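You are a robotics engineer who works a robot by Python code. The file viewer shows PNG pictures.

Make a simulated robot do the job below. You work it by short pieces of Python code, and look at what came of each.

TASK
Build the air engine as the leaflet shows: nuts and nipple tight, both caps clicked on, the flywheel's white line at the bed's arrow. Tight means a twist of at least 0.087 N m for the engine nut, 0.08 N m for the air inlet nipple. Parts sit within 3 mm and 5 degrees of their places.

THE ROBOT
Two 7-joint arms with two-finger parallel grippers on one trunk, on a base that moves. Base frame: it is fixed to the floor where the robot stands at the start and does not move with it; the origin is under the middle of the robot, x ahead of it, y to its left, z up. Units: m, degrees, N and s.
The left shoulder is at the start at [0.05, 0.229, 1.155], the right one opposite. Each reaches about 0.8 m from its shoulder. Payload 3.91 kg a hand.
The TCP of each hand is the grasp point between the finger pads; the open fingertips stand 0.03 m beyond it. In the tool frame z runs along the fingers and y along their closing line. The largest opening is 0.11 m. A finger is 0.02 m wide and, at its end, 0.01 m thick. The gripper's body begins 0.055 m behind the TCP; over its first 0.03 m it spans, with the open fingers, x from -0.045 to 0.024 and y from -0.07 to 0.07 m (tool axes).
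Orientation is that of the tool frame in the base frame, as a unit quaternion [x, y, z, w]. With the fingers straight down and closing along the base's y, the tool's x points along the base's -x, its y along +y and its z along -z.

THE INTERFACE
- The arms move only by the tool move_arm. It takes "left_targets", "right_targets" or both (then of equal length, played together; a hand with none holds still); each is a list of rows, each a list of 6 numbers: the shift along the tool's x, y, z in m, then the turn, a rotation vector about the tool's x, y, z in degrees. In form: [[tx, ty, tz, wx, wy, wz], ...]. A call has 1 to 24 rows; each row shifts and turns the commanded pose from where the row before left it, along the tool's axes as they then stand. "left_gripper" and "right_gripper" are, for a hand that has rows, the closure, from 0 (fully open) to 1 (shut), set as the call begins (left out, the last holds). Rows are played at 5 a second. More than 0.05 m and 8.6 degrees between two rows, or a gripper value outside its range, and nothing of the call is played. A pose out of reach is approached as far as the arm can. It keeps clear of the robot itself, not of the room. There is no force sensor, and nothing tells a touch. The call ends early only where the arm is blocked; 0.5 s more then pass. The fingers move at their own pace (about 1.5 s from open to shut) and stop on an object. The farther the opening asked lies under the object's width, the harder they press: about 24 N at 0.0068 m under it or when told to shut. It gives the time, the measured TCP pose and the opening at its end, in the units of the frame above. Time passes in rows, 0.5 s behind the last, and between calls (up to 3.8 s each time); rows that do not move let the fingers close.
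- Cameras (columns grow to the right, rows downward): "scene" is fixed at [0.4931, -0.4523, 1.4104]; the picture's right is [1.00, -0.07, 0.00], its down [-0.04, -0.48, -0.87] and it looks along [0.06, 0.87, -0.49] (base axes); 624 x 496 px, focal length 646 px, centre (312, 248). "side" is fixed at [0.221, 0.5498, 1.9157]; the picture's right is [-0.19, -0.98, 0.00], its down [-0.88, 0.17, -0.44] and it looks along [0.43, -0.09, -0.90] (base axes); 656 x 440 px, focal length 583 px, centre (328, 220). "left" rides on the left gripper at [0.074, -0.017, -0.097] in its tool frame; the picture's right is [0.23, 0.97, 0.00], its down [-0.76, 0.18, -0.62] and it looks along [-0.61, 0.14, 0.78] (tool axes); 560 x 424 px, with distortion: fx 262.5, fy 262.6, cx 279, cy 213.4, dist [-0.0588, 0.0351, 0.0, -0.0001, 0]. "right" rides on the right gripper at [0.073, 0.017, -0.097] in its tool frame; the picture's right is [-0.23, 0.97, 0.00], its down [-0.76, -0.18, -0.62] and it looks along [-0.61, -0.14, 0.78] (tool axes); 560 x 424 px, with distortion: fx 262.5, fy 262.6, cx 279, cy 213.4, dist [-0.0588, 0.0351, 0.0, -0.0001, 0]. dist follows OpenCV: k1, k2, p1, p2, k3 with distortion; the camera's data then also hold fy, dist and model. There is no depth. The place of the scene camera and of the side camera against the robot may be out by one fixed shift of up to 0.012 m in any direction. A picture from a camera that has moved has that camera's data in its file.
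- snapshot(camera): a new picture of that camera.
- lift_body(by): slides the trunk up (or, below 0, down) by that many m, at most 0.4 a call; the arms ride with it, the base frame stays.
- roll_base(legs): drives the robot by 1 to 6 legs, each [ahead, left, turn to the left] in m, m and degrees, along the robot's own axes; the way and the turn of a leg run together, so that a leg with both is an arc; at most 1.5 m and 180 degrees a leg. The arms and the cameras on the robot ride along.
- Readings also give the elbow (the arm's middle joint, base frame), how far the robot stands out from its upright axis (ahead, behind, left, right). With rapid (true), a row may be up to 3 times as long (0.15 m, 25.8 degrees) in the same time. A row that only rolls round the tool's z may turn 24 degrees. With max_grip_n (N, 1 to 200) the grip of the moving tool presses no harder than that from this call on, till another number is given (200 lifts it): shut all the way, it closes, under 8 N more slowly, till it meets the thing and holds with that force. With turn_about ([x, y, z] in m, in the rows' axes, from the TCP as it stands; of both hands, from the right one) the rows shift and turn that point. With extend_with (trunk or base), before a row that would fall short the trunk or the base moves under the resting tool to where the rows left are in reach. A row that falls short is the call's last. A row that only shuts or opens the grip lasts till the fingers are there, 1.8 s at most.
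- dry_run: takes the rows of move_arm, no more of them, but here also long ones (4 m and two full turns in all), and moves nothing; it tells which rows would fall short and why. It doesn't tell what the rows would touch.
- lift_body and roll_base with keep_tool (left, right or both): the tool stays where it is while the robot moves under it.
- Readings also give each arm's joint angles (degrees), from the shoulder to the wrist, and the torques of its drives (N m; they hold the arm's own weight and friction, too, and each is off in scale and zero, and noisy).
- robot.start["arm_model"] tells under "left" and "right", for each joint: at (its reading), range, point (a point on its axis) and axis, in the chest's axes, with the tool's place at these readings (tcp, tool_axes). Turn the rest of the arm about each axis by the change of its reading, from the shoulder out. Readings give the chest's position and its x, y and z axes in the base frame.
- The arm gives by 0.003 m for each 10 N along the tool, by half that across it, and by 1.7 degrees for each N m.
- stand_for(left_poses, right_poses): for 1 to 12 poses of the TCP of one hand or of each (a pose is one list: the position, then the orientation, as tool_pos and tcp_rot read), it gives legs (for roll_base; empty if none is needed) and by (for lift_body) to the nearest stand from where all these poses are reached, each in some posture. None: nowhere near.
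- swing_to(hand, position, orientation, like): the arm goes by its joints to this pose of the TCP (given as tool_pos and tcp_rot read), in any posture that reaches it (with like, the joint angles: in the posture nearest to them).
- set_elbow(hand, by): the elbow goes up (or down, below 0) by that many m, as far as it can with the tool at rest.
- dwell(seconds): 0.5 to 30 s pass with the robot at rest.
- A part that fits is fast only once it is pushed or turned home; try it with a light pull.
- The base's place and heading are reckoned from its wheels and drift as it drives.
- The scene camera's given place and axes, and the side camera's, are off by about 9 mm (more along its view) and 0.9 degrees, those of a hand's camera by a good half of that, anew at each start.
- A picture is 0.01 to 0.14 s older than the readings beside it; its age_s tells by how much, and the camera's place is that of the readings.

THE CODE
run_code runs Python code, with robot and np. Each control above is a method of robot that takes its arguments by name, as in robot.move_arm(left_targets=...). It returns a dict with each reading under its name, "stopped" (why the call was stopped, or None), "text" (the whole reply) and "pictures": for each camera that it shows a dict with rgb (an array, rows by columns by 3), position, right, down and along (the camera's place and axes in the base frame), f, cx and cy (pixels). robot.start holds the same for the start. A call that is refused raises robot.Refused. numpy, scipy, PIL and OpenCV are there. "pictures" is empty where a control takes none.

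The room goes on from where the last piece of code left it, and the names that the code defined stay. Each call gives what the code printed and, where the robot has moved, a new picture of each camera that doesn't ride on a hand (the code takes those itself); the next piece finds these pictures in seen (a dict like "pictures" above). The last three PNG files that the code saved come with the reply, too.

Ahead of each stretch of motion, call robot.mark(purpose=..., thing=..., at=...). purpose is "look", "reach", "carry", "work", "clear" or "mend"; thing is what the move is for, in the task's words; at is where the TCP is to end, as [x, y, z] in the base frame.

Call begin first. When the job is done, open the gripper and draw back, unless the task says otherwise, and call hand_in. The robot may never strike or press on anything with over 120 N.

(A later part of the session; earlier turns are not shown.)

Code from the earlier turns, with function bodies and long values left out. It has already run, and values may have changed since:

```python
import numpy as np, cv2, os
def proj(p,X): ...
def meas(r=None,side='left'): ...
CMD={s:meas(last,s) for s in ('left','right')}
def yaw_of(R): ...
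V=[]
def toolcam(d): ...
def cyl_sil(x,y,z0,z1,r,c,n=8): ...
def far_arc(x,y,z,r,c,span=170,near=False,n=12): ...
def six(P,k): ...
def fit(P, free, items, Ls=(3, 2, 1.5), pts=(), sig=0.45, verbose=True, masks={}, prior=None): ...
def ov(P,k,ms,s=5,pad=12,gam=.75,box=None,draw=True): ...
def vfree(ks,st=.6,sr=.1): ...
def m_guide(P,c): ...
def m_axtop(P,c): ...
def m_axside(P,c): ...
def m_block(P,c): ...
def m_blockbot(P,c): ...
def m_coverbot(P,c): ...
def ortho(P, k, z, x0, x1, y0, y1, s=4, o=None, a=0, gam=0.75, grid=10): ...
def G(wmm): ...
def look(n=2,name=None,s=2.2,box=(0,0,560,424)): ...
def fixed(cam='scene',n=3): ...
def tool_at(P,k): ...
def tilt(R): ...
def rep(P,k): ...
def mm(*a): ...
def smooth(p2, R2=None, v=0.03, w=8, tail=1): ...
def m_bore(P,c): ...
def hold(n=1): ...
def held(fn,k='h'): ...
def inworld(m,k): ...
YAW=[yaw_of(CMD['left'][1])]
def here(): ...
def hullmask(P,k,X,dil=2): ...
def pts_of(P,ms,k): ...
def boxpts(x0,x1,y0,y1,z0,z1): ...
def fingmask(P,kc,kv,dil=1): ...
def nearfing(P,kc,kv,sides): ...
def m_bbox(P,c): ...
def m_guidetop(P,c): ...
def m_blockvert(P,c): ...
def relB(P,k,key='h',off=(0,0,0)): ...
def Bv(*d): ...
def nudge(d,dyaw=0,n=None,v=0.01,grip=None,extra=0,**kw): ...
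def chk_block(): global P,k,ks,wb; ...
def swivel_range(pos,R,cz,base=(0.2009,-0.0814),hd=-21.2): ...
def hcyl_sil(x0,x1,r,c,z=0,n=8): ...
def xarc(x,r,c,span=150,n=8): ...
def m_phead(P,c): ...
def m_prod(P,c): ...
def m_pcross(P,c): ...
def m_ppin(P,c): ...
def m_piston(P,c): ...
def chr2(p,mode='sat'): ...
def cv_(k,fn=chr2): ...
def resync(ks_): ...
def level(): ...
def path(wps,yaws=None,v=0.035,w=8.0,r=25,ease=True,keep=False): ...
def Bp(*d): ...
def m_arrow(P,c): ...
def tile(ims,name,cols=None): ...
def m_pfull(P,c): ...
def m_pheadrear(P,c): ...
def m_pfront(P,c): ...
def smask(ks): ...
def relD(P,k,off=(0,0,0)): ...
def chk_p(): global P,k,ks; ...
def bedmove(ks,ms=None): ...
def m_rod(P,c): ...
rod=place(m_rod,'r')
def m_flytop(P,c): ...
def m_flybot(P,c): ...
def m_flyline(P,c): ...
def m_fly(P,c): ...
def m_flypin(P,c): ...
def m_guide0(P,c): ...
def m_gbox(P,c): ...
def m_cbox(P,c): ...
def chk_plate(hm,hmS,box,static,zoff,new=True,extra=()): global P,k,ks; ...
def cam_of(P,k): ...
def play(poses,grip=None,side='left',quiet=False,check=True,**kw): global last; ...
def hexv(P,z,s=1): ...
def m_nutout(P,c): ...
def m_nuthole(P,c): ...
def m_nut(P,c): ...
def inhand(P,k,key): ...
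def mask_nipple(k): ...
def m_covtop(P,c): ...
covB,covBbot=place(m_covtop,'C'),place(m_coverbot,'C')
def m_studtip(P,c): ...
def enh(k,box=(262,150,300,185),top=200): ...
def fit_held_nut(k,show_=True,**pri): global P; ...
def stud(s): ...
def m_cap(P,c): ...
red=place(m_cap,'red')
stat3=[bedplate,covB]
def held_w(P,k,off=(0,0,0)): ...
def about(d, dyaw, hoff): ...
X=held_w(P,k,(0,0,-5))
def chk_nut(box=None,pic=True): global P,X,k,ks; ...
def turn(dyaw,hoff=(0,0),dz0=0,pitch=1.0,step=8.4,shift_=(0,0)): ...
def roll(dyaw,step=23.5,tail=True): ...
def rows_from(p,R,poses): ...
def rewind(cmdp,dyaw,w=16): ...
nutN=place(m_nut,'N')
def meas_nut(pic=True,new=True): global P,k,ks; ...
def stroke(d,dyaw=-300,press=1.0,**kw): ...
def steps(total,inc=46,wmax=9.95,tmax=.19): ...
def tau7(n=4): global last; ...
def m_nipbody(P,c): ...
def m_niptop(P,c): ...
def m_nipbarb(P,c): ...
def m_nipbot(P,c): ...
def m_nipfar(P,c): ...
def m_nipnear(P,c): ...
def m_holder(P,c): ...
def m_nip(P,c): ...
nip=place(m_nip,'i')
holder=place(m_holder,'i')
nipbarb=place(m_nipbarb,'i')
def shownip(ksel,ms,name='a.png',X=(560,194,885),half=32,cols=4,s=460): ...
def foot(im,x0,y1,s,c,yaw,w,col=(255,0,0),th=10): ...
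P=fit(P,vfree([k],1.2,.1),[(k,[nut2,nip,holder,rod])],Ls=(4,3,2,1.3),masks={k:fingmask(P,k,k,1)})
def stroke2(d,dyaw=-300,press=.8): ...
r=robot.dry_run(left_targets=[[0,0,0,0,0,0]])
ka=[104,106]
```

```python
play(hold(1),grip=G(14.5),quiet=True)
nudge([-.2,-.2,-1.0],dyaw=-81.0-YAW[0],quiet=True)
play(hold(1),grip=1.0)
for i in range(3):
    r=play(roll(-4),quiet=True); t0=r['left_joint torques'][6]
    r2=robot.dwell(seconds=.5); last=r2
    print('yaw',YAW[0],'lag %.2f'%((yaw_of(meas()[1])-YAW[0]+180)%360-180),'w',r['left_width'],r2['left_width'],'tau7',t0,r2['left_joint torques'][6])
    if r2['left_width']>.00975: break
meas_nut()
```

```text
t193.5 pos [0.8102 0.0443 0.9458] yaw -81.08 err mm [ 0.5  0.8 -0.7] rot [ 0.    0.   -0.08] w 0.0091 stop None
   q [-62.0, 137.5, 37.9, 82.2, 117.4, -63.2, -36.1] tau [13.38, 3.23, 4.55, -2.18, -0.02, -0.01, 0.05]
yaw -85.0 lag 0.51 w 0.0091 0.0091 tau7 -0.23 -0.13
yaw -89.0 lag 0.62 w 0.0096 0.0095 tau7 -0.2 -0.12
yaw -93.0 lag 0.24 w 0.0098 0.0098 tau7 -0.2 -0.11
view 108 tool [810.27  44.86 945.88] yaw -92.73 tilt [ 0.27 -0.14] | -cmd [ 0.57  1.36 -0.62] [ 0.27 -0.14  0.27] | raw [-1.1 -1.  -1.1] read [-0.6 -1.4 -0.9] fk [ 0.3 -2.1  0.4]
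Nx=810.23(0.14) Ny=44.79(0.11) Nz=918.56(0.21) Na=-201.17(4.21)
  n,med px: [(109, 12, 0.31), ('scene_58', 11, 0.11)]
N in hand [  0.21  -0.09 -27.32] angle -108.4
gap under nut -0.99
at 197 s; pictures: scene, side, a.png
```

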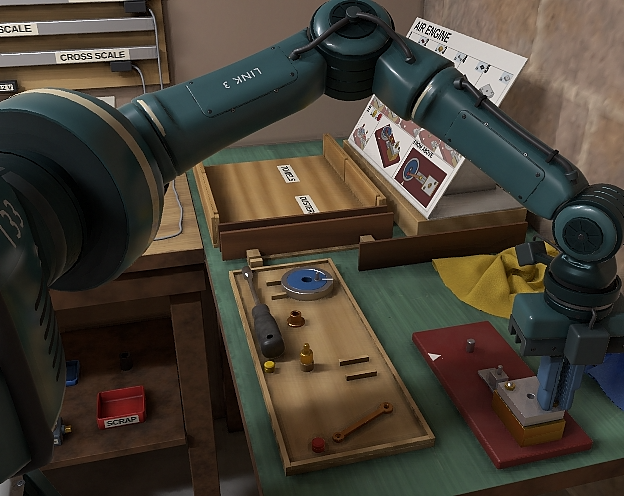

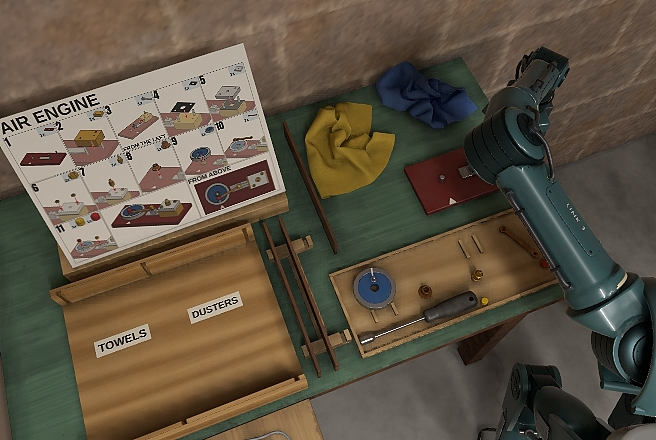

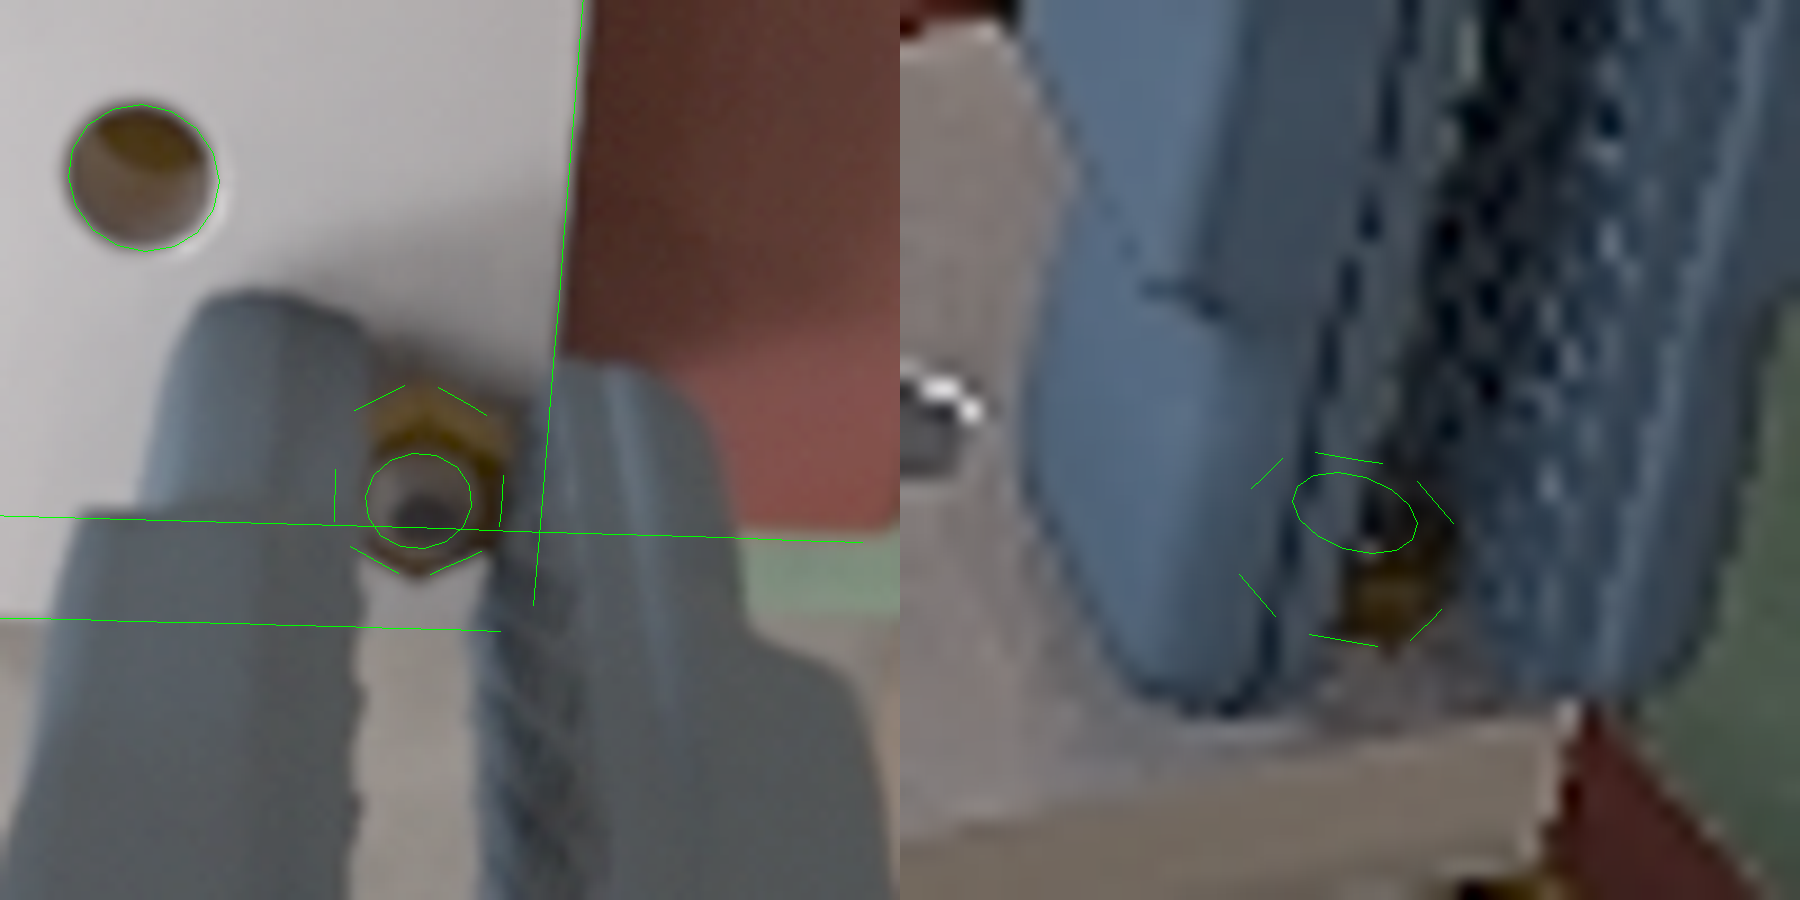

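```python
robot.mark(purpose='clear',thing='engine nut 2',at=[.810,.0444,.975])
sv=(CMD['left'],YAW[0])
p=here(); tgt=np.array([P['ix'],P['iy'],0])+[.3,-.2,0]
ps=path([[p[0],p[1],980],[600,170,972],[tgt[0],tgt[1],948],[tgt[0],tgt[1],926]],0)
print(len(ps),robot.dry_run(left_targets=rows_from(*CMD['left'],ps))['text'])
YAW[0]=sv[1]
play(hold(1),grip=G(17),quiet=True)
robot.mark(purpose='reach',thing='air inlet nipple',at=[.5542,.1899,.915])
YAW[0]=0; play(ps,grip=G(27))
k=look(name='b.png'); ks=fixed()
P=fit(P,vfree([k],.8,.1),[(k,[nip,holder,nipbarb,rod,red])],Ls=(4,2,1.3)); rep(P,k); inhand(P,k,'i')
tile([ov(P,k,[nip,holder,nipbarb],s=8,box=(225,90,345,220))],'a.png')
```

```text
15 every row is in reach
t200.6 pos [0.5536 0.1878 0.9253] yaw 0.34 err mm [-0.91 -1.85 -0.7 ] rot [-0.23  0.23  0.34] w 0.0269 stop None
   q [15.1, 117.6, -43.4, 141.2, 88.2, -53.2, 59.0] tau [3.07, 9.35, 3.37, -0.16, 0.06, -0.05, -0.04]
v110_0=-0.18(0.24) v110_1=-0.82(0.21) v110_2=-0.20(0.22) v110_3=-0.03(0.07) v110_4=-0.07(0.08) v110_5=-0.09(0.04)
  n,med px: [(110, 160, 0.2)]
view 110 tool [552.51 187.83 924.98] yaw 0.40 tilt [-0.24  0.18] | -cmd [-2.   -1.82 -1.02] [-0.24  0.18  0.4 ] | raw [0.2 1.  0.3] read [ 1.1 -0.   0.3] fk [1.  0.1 0.2]
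i in hand [  1.82   2.14 -32.52] angle -0.4
at 201 s; pictures: scene, side, b.png, a.png
```

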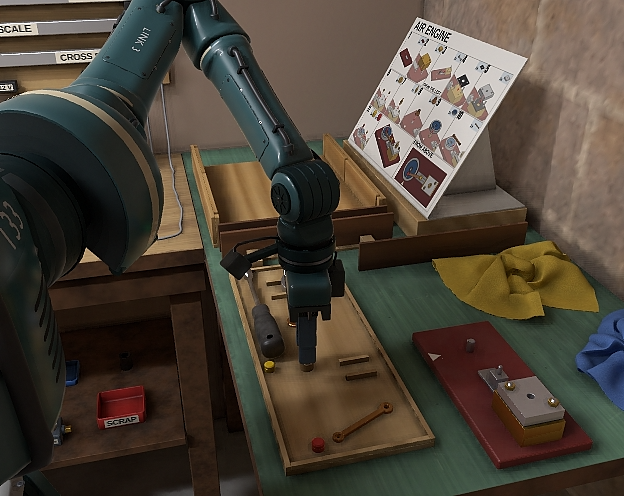

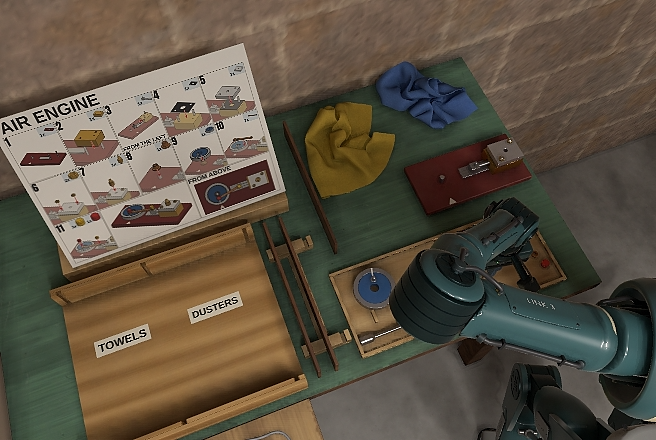

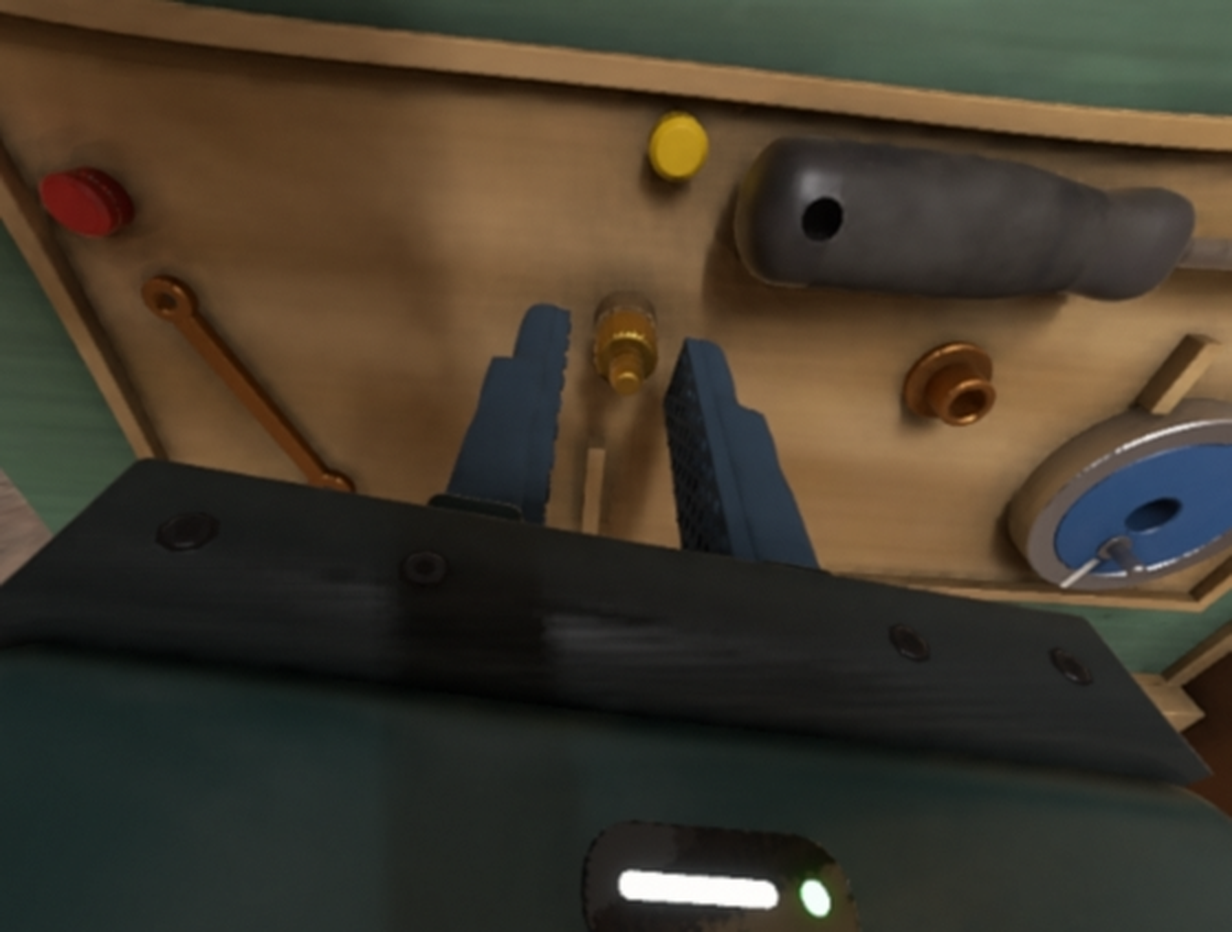

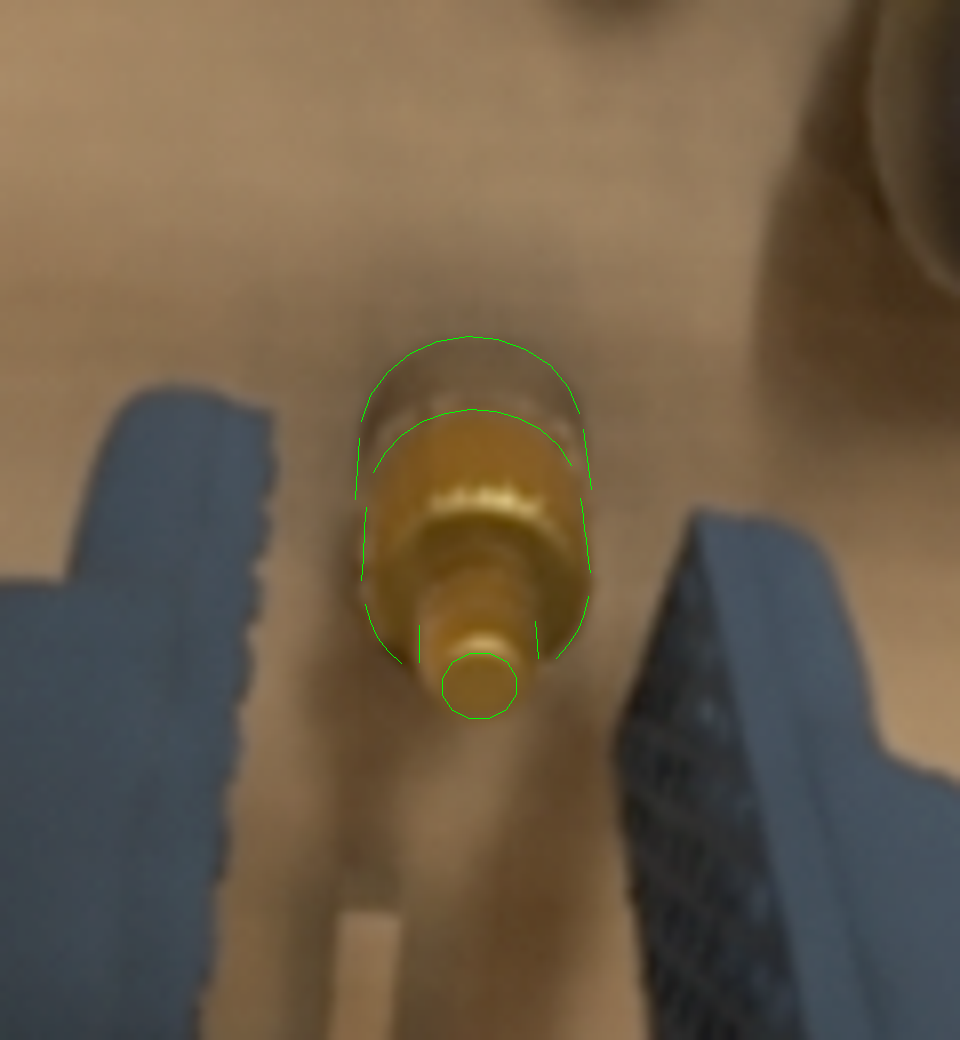

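```python
nudge([1.0,1.1,-10.2],n=2)
k=look()
P=fit(P,vfree([k],.8,.1),[(k,[nip,holder,nipbarb,rod,red])],Ls=(3,2,1.3)); rep(P,k); inhand(P,k,'i')
tile([ov(P,k,[nip,holder,nipbarb],s=8,box=(225,90,345,220))],'a.png')
```

```text
t201.4 pos [0.5529 0.1903 0.9161] yaw 0.34 err mm [-2.61 -0.45  0.3 ] rot [-0.11  0.34  0.34] w 0.0269 stop None
   q [14.0, 116.3, -44.3, 140.4, 86.1, -52.6, 59.6] tau [3.49, 9.44, 3.6, 0.37, -0.04, 0.09, -0.04]
v111_0=-0.31(0.22) v111_1=-0.61(0.20) v111_2=-0.44(0.23) v111_3=0.02(0.08) v111_4=-0.09(0.08) v111_5=-0.09(0.04)
  n,med px: [(111, 139, 0.19)]
view 111 tool [553.31 190.03 915.39] yaw 0.36 tilt [-0.23  0.21] | -cmd [-2.2  -0.72 -0.41] [-0.22  0.21  0.36] | raw [ 1.7  1.1 -0.6] read [-0.4  0.3  0.7] fk [0.8 0.2 0.1]
i in hand [  0.99  -0.1  -22.94] angle -0.4
at 201 s; pictures: scene, side, a.png
```

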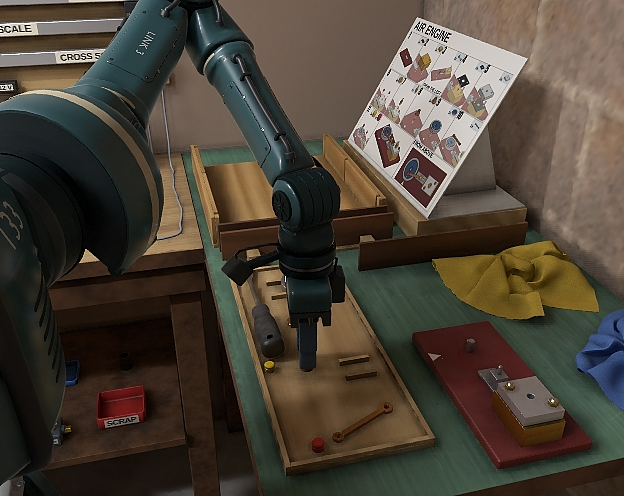

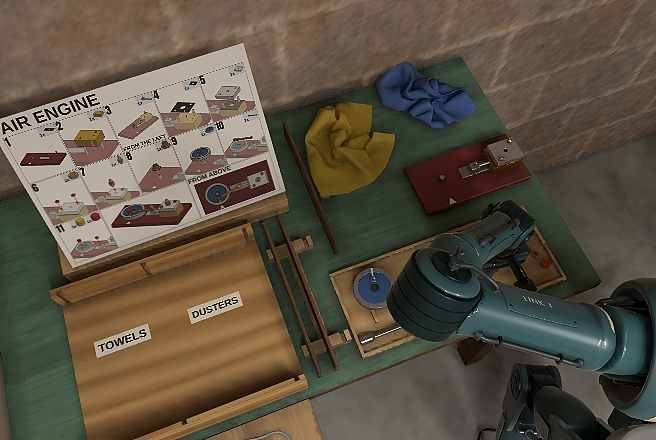

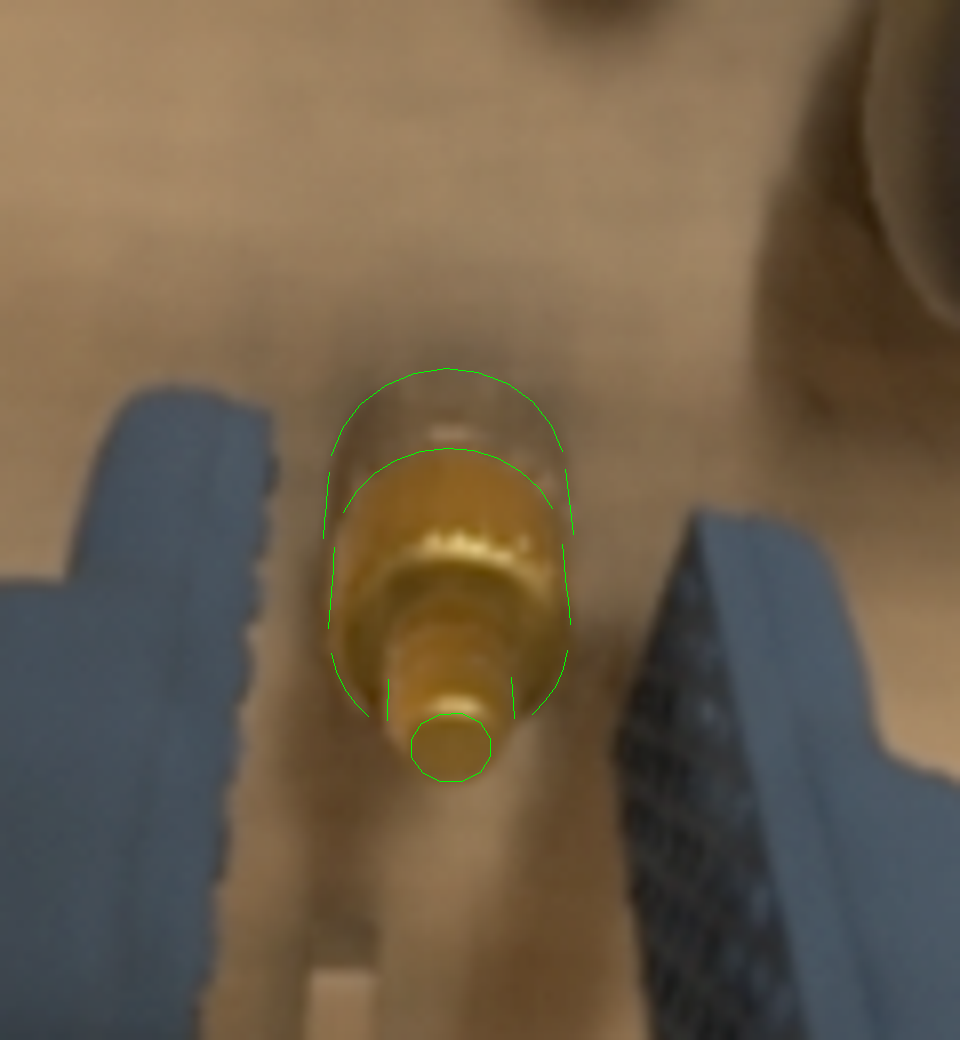

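```python
play(hold(1),grip=1.0)
k=look()
P.update(hx=1.0,hy=0,hz=-22.9,ha=0,hrx=0,hry=0)
hnip=held(m_nip); hbarb=held(m_nipbarb)
def leftfing(k):
    m=np.zeros((424,560),np.uint8); tc=toolcam(six(P,'m')); w=V[k]['w']/2
    cv2.fillConvexPoly(m,cv2.convexHull(np.int32(np.round(proj(tc,boxpts(-.01,.01,-w-.012,-w,-.03,.03))))),1); return cv2.dilate(m,np.ones((3,3),np.uint8))
def fit_held(k,ms,Ls=(2,1.3),box=(262,150,300,185),**pri):
    global P
    e=enh(k,box); P=fit(P,pri,[(('f',e),ms)],Ls=Ls,masks={('f',e):leftfing(k)}); return e
e=fit_held(k,[hnip,hbarb],hx=1,hy=.3,hz=.3,hrx=1,hry=2)
tile([ov(P,('f',e),[hnip,hbarb],s=10,box=(240,125,320,205))],'a.png')
sv=(CMD['left'],YAW[0]); p=here()
ps=path([[p[0]-.6,p[1],p[2]+22],[p[0]+40,p[1]-22,975],[791.4,59.8,985],[791.4,59.8,968]],95,r=12)
print(len(ps),robot.dry_run(left_targets=rows_from(*CMD['left'],ps))['text']); YAW[0]=sv[1]
```

```text
t201.9 pos [0.5543 0.19   0.9147] yaw 0.23 err mm [-1.21 -0.75 -1.1 ] rot [-0.11  0.23  0.23] w 0.0147 stop None
   q [14.0, 116.2, -44.1, 140.2, 86.1, -52.7, 59.6] tau [2.82, 8.49, 3.46, 0.28, -0.05, 0.03, 0.0]
hx=0.19(0.18) hy=-0.08(0.09) hz=-22.89(0.29) hrx=0.52(0.45) hry=-0.84(0.47)
  n,med px: [(('f', 113), 39, 0.27)]
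15 every row is in reach
at 202 s; pictures: scene, side, a.png
```

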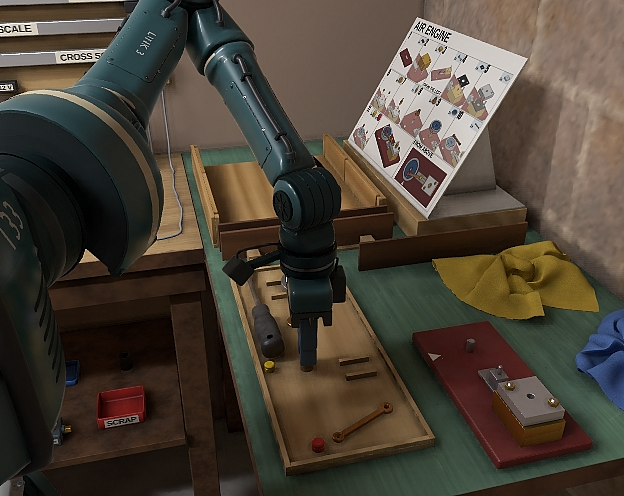

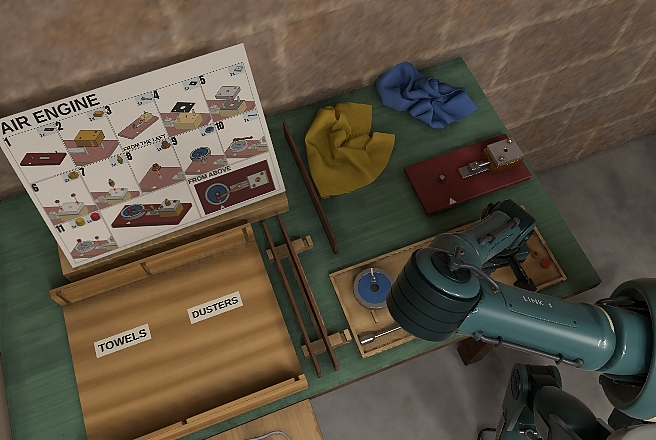

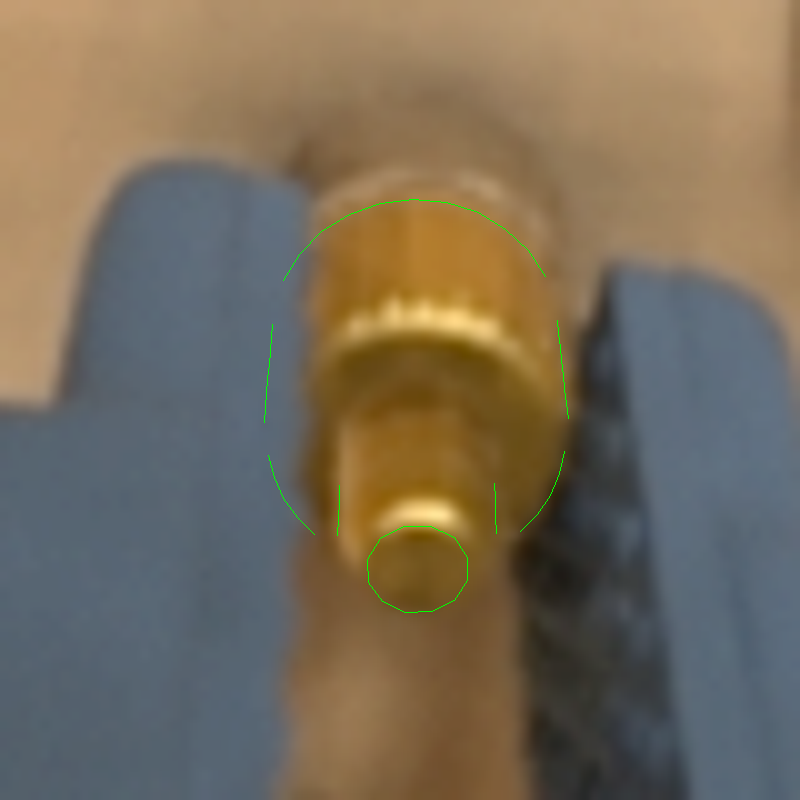

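```python
robot.mark(purpose='carry',thing='air inlet nipple',at=[.7914,.0598,.957])
p,R=CMD['left']
up=[(p+np.array([-.3,-.2,z])*1e-3,R) for z in (3,9,18)]
CMD['left']=up[-1]; q=here()
ps=up+path([[q[0],q[1],q[2]+10],[q[0]+40,q[1]-22,975],[790.9,59.0,988],[790.9,59.0,968]],100,r=12)
CMD['left']=(p,R)
play(ps)
k=look(name='b.png'); ks=fixed()
P=fit(P,vfree([k],.6,.08),[(k,stat3)],Ls=(3,2,1.3),verbose=False); rep(P,k)
e=fit_held(k,[hnip,hbarb],hx=.5,hy=.3,hz=.3,hrx=1,hry=2)
C=np.array([P['Cx'],P['Cy'],P['Cz']]); u,v=np.int32(proj(cam_of(P,ks),(C+[0,0,15])*1e-3))
tile([ov(P,k,stat3+[inworld(hnip,k)],s=8,box=(225,95,335,205),gam=.6),ov(P,ks,[inworld(hnip,k),covB],s=14,box=(u-30,v-32,u+32,v+30))],'a.png')
```

```text
t206.1 pos [0.7907 0.0579 0.968 ] yaw 99.82 err mm [-0.2 -1.1 -0. ] rot [ 0.07  0.09 -0.18] w 0.0147 stop None
   q [-51.7, 139.2, 26.4, 88.3, 124.4, -59.6, 142.7] tau [13.1, 3.63, 4.18, -2.76, -0.13, 0.15, 0.06]
view 114 tool [791.76  58.37 967.49] yaw 99.98 tilt [0.04 0.31] | -cmd [ 0.86 -0.63 -0.51] [ 0.04  0.31 -0.02] | raw [-0.  -0.2  0.7] read [-1.1 -0.5  0.5] fk [-0.9 -0.9  0.6]
hx=-0.23(0.17) hy=-0.22(0.09) hz=-22.98(0.28) hrx=-0.06(0.47) hry=-0.18(0.50)
  n,med px: [(('f', 115), 42, 0.24)]
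at 206 s; pictures: scene, side, b.png, a.png
```

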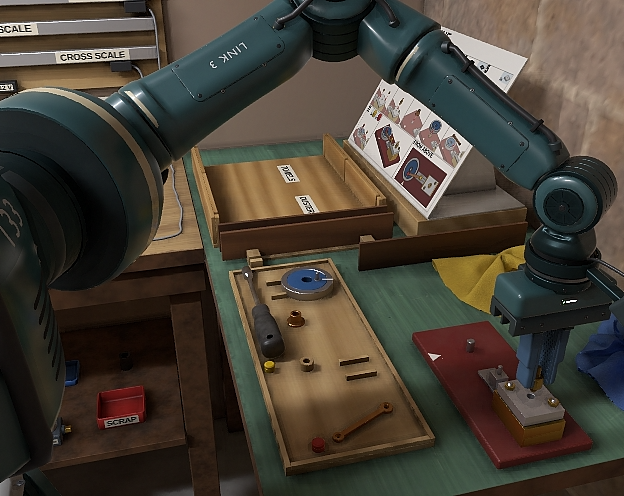

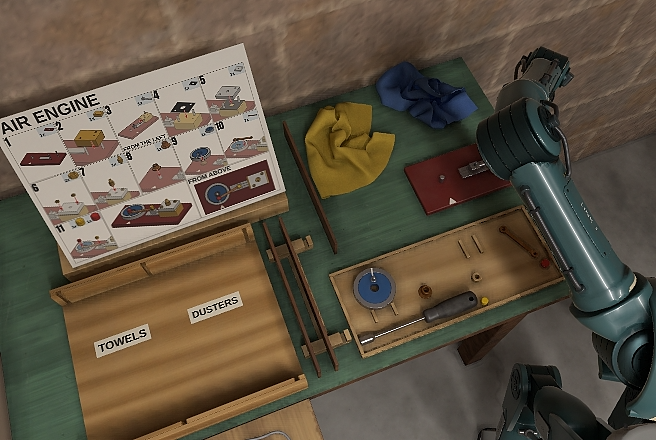

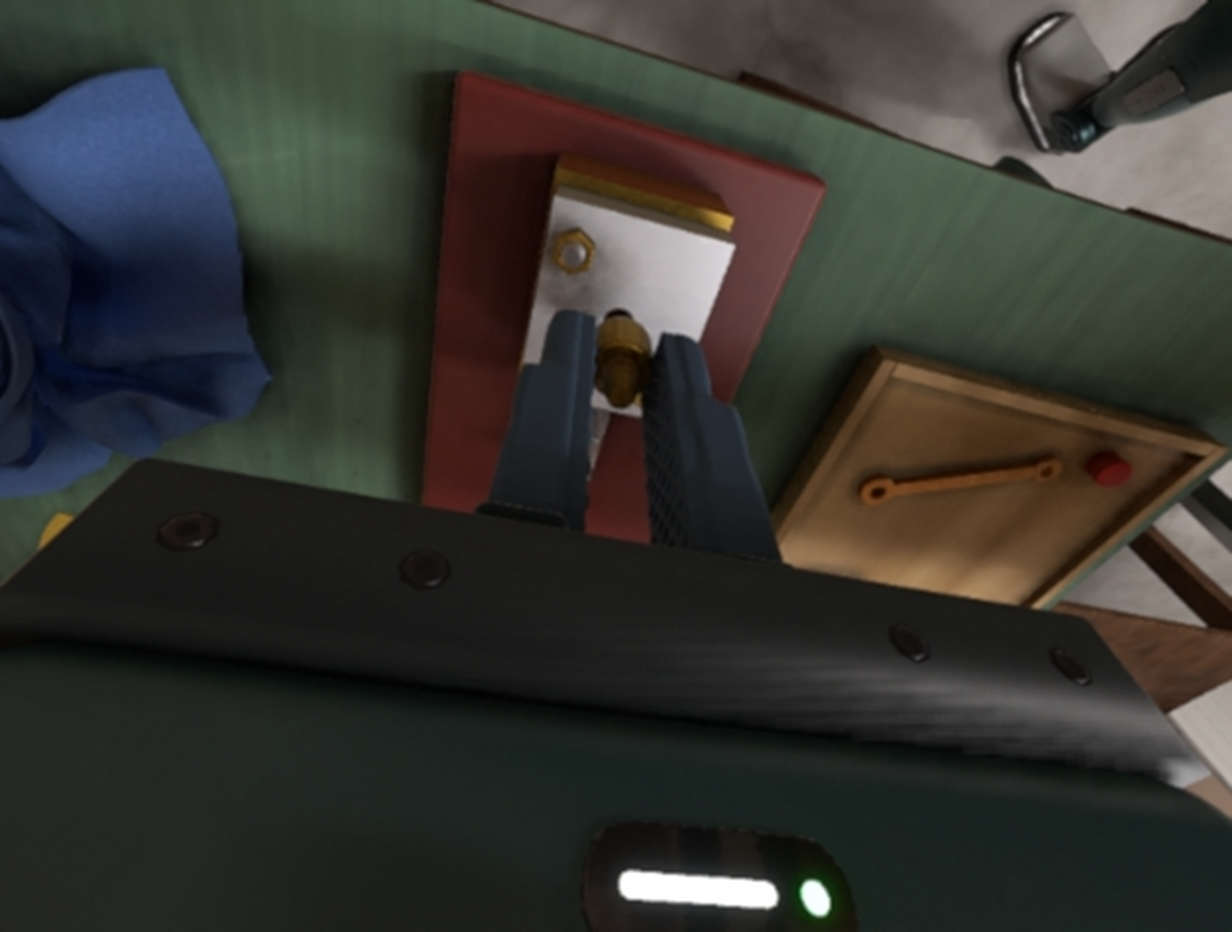

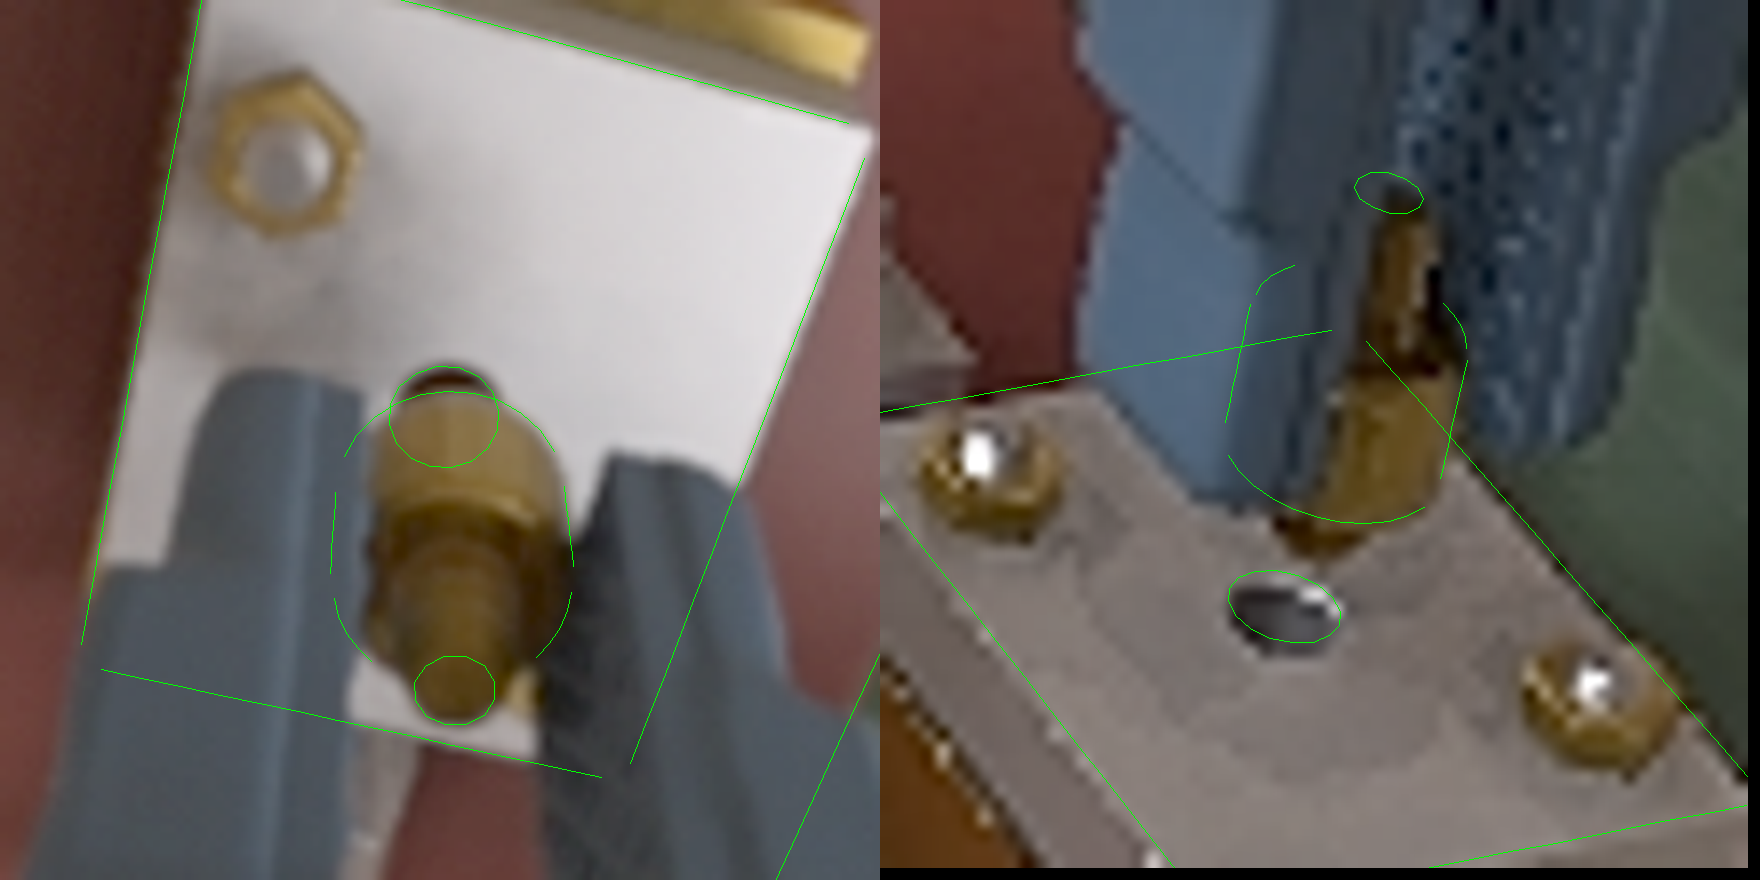

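```python
P.update(isr=3.8,isL=7.5)
def m_stub(P,c): return [far_arc(0,0,-P['iH']-P['isL'],P['isr']-.4,c,120,near=True,n=6)]+cyl_sil(0,0,-P['iH']-P['isL']+.6,-P['iH']-P['isL']+3,P['isr'],c,n=3)
hstub=held(m_stub)
def chk_nip(pic=True):
    global P,k,ks,X,e
    k=look(); ks=fixed()
    P=fit(P,vfree([k],.6,.08),[(k,stat3)],Ls=(3,2,1.3),verbose=False); rep(P,k)
    e=fit_held(k,[hnip,hbarb],hx=.4,hy=.2,hz=.2,hrx=.5,hry=1)
    X=held_w(P,k,(0,0,-P['iH']-P['isL'])); print('stub end - hole',np.round(X-C,2),' body above cover',round(X[2]+P['isL']-C[2],2))
    u,v=np.int32(proj(cam_of(P,ks),(C+[0,0,10])*1e-3))
    if pic: tile([ov(P,k,stat3+[inworld(hnip,k)],s=8,box=(225,95,335,205),gam=.6),ov(P,ks,[inworld(hnip,k),inworld(hstub,k),covB],s=14,box=(u-30,v-32,u+32,v+30))],'a.png')
Q=fit(P,dict(isL=2),[(ks,[inworld(hstub,k)])],Ls=(3,2,1.3)); P['isL']=Q['isL']
nudge([-.4,1.0,-8],n=2)
chk_nip()
```

```text
isL=7.61(0.29)
  n,med px: [('scene_60', 13, 0.21)]
t206.9 pos [0.7901 0.0601 0.9599] yaw 100.39 err mm [-0.4  0.1 -0.1] rot [-0.01  0.16  0.39] w 0.0147 stop None
   q [-52.5, 139.1, 26.0, 88.5, 124.0, -58.4, 143.2] tau [12.19, 4.74, 4.58, -3.17, 0.02, 0.13, -0.03]
view 116 tool [791.04  60.68 959.38] yaw 100.47 tilt [0.03 0.31] | -cmd [ 0.54  0.68 -0.62] [0.03 0.31 0.47] | raw [ 0.4 -1.6 -0.4] read [-0.9 -0.6  0.5] fk [-0.9 -1.4  0.3]
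hx=-0.12(0.13) hy=-0.19(0.08) hz=-22.94(0.19) hrx=0.09(0.36) hry=-0.34(0.43)
  n,med px: [(('f', 117), 39, 0.26)]
stub end - hole [-0.44  0.96  0.93]  body above cover 8.54
at 207 s; pictures: scene, side, a.png
```

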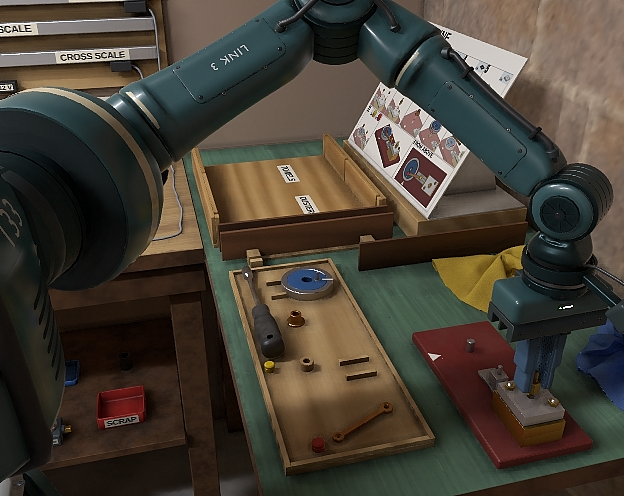

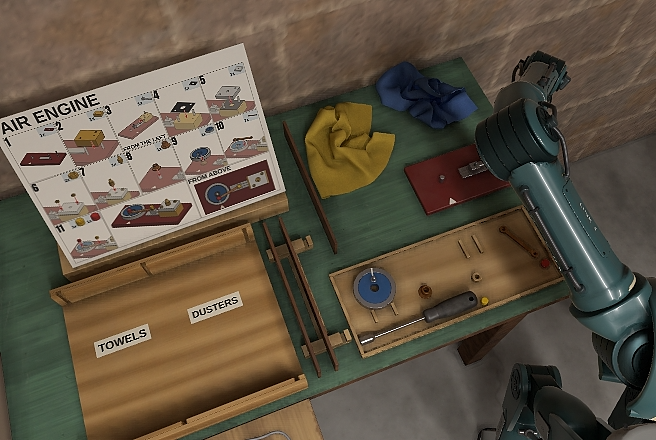

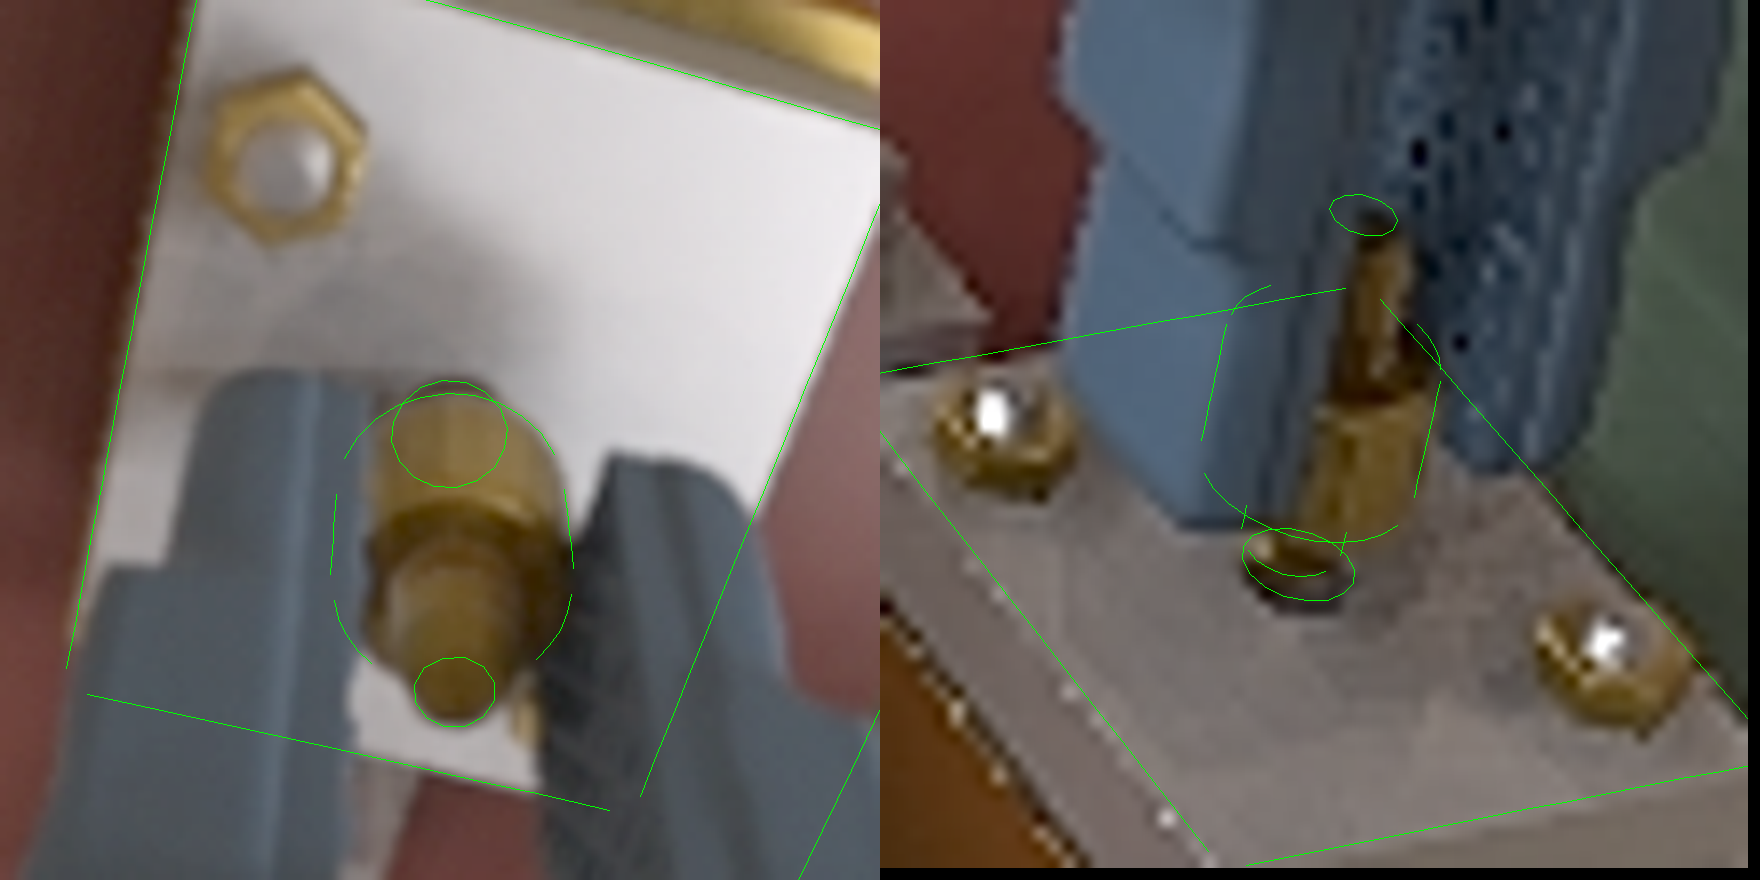

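```python
nudge([.2,-.6,-4.5],n=2)
chk_nip()
```

```text
t207.6 pos [0.7893 0.0587 0.9564] yaw 100.39 err mm [-1.4 -0.7  0.9] rot [0.   0.   0.39] w 0.0147 stop None
   q [-52.9, 139.2, 25.9, 88.6, 123.7, -57.9, 143.5] tau [12.51, 4.58, 4.31, -1.57, 0.3, 0.05, 0.0]
view 118 tool [791.03  60.   955.56] yaw 100.46 tilt [0.05 0.11] | -cmd [0.33 0.6  0.06] [0.05 0.11 0.46] | raw [-1.1 -1.3 -0.8] read [-1.7 -1.3  0.8] fk [-0.9 -0.4  0.2]
hx=-0.17(0.12) hy=-0.27(0.08) hz=-22.94(0.19) hrx=0.40(0.35) hry=-0.45(0.41)
  n,med px: [(('f', 119), 39, 0.21)]
stub end - hole [-0.32  0.28 -2.9 ]  body above cover 4.72
at 208 s; pictures: scene, side, a.png
```

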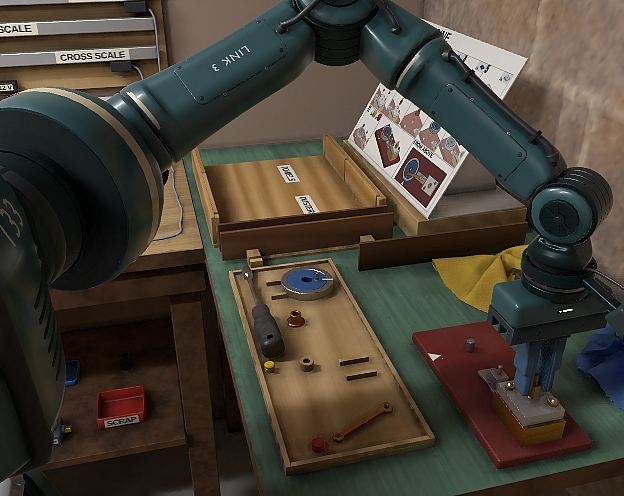

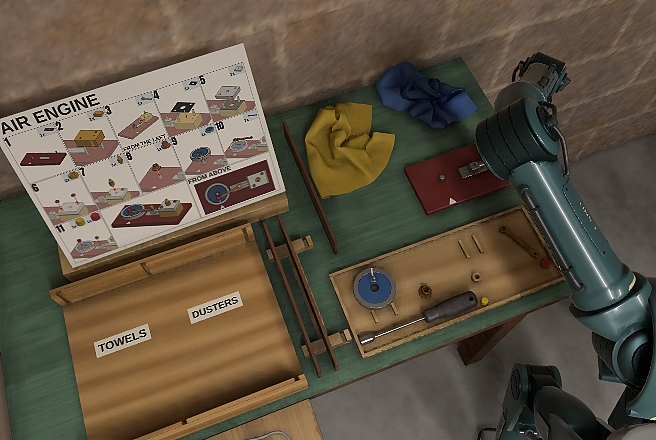

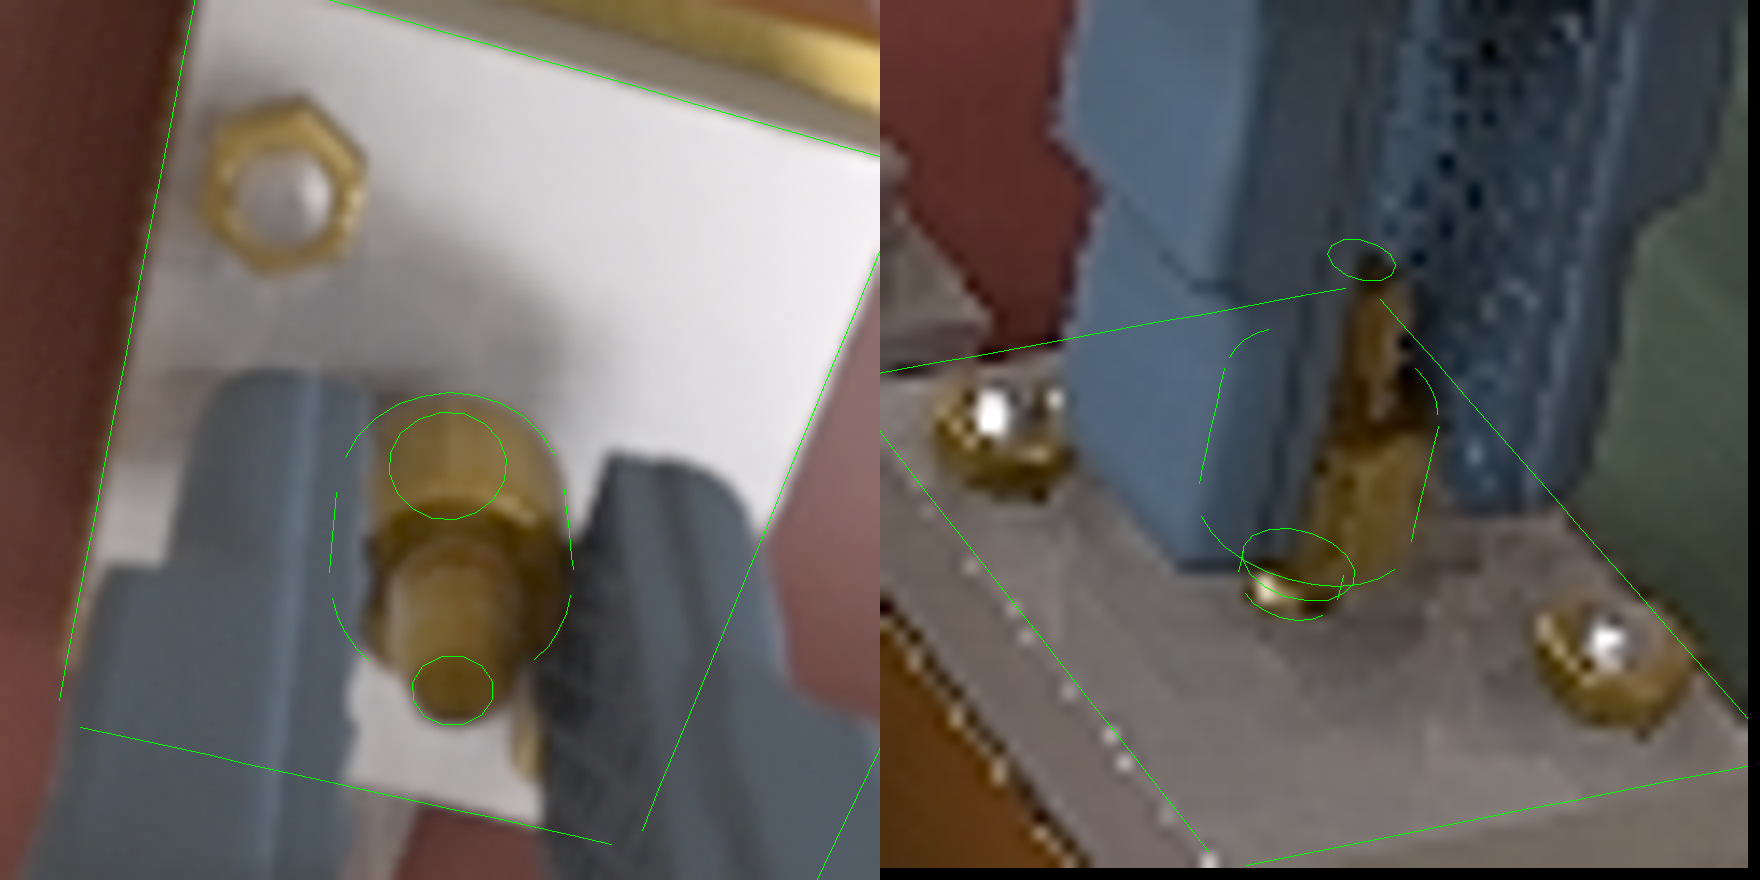

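```python
robot.mark(purpose='work',thing='air inlet nipple',at=[.7914,.0598,.951])
p0,R0=CMD['left']; first=(p0+np.array([.3,0,-1.8])*1e-3,R0)
CMD['left']=first; ps=[first]+roll(-306); CMD['left']=(p0,R0)
play(ps)
chk_nip()
```

```text
t210.9 pos [0.7906 0.059  0.9555] yaw 154.12 err mm [-0.4 -0.4  1.8] rot [0.05 0.22 0.12] w 0.0147 stop None
   q [-61.1, 130.7, 42.8, 88.5, 110.7, -67.5, -157.5] tau [10.73, 3.06, 4.79, -1.48, -0.05, 0.16, -0.03]
view 120 tool [791.5   59.66 955.6 ] yaw 154.09 tilt [0.09 0.15] | -cmd [0.5  0.26 1.9 ] [0.09 0.15 0.09] | raw [-1.3  0.2 -2.1] read [-0.9 -0.7 -0.1] fk [-1.3 -1.7 -0.7]
hx=0.03(0.14) hy=-0.11(0.07) hz=-22.89(0.19) hrx=-0.18(0.33) hry=0.08(0.47)
  n,med px: [(('f', 121), 41, 0.23)]
stub end - hole [ 0.07  0.12 -2.81]  body above cover 4.8
at 211 s; pictures: scene, side, a.png
```

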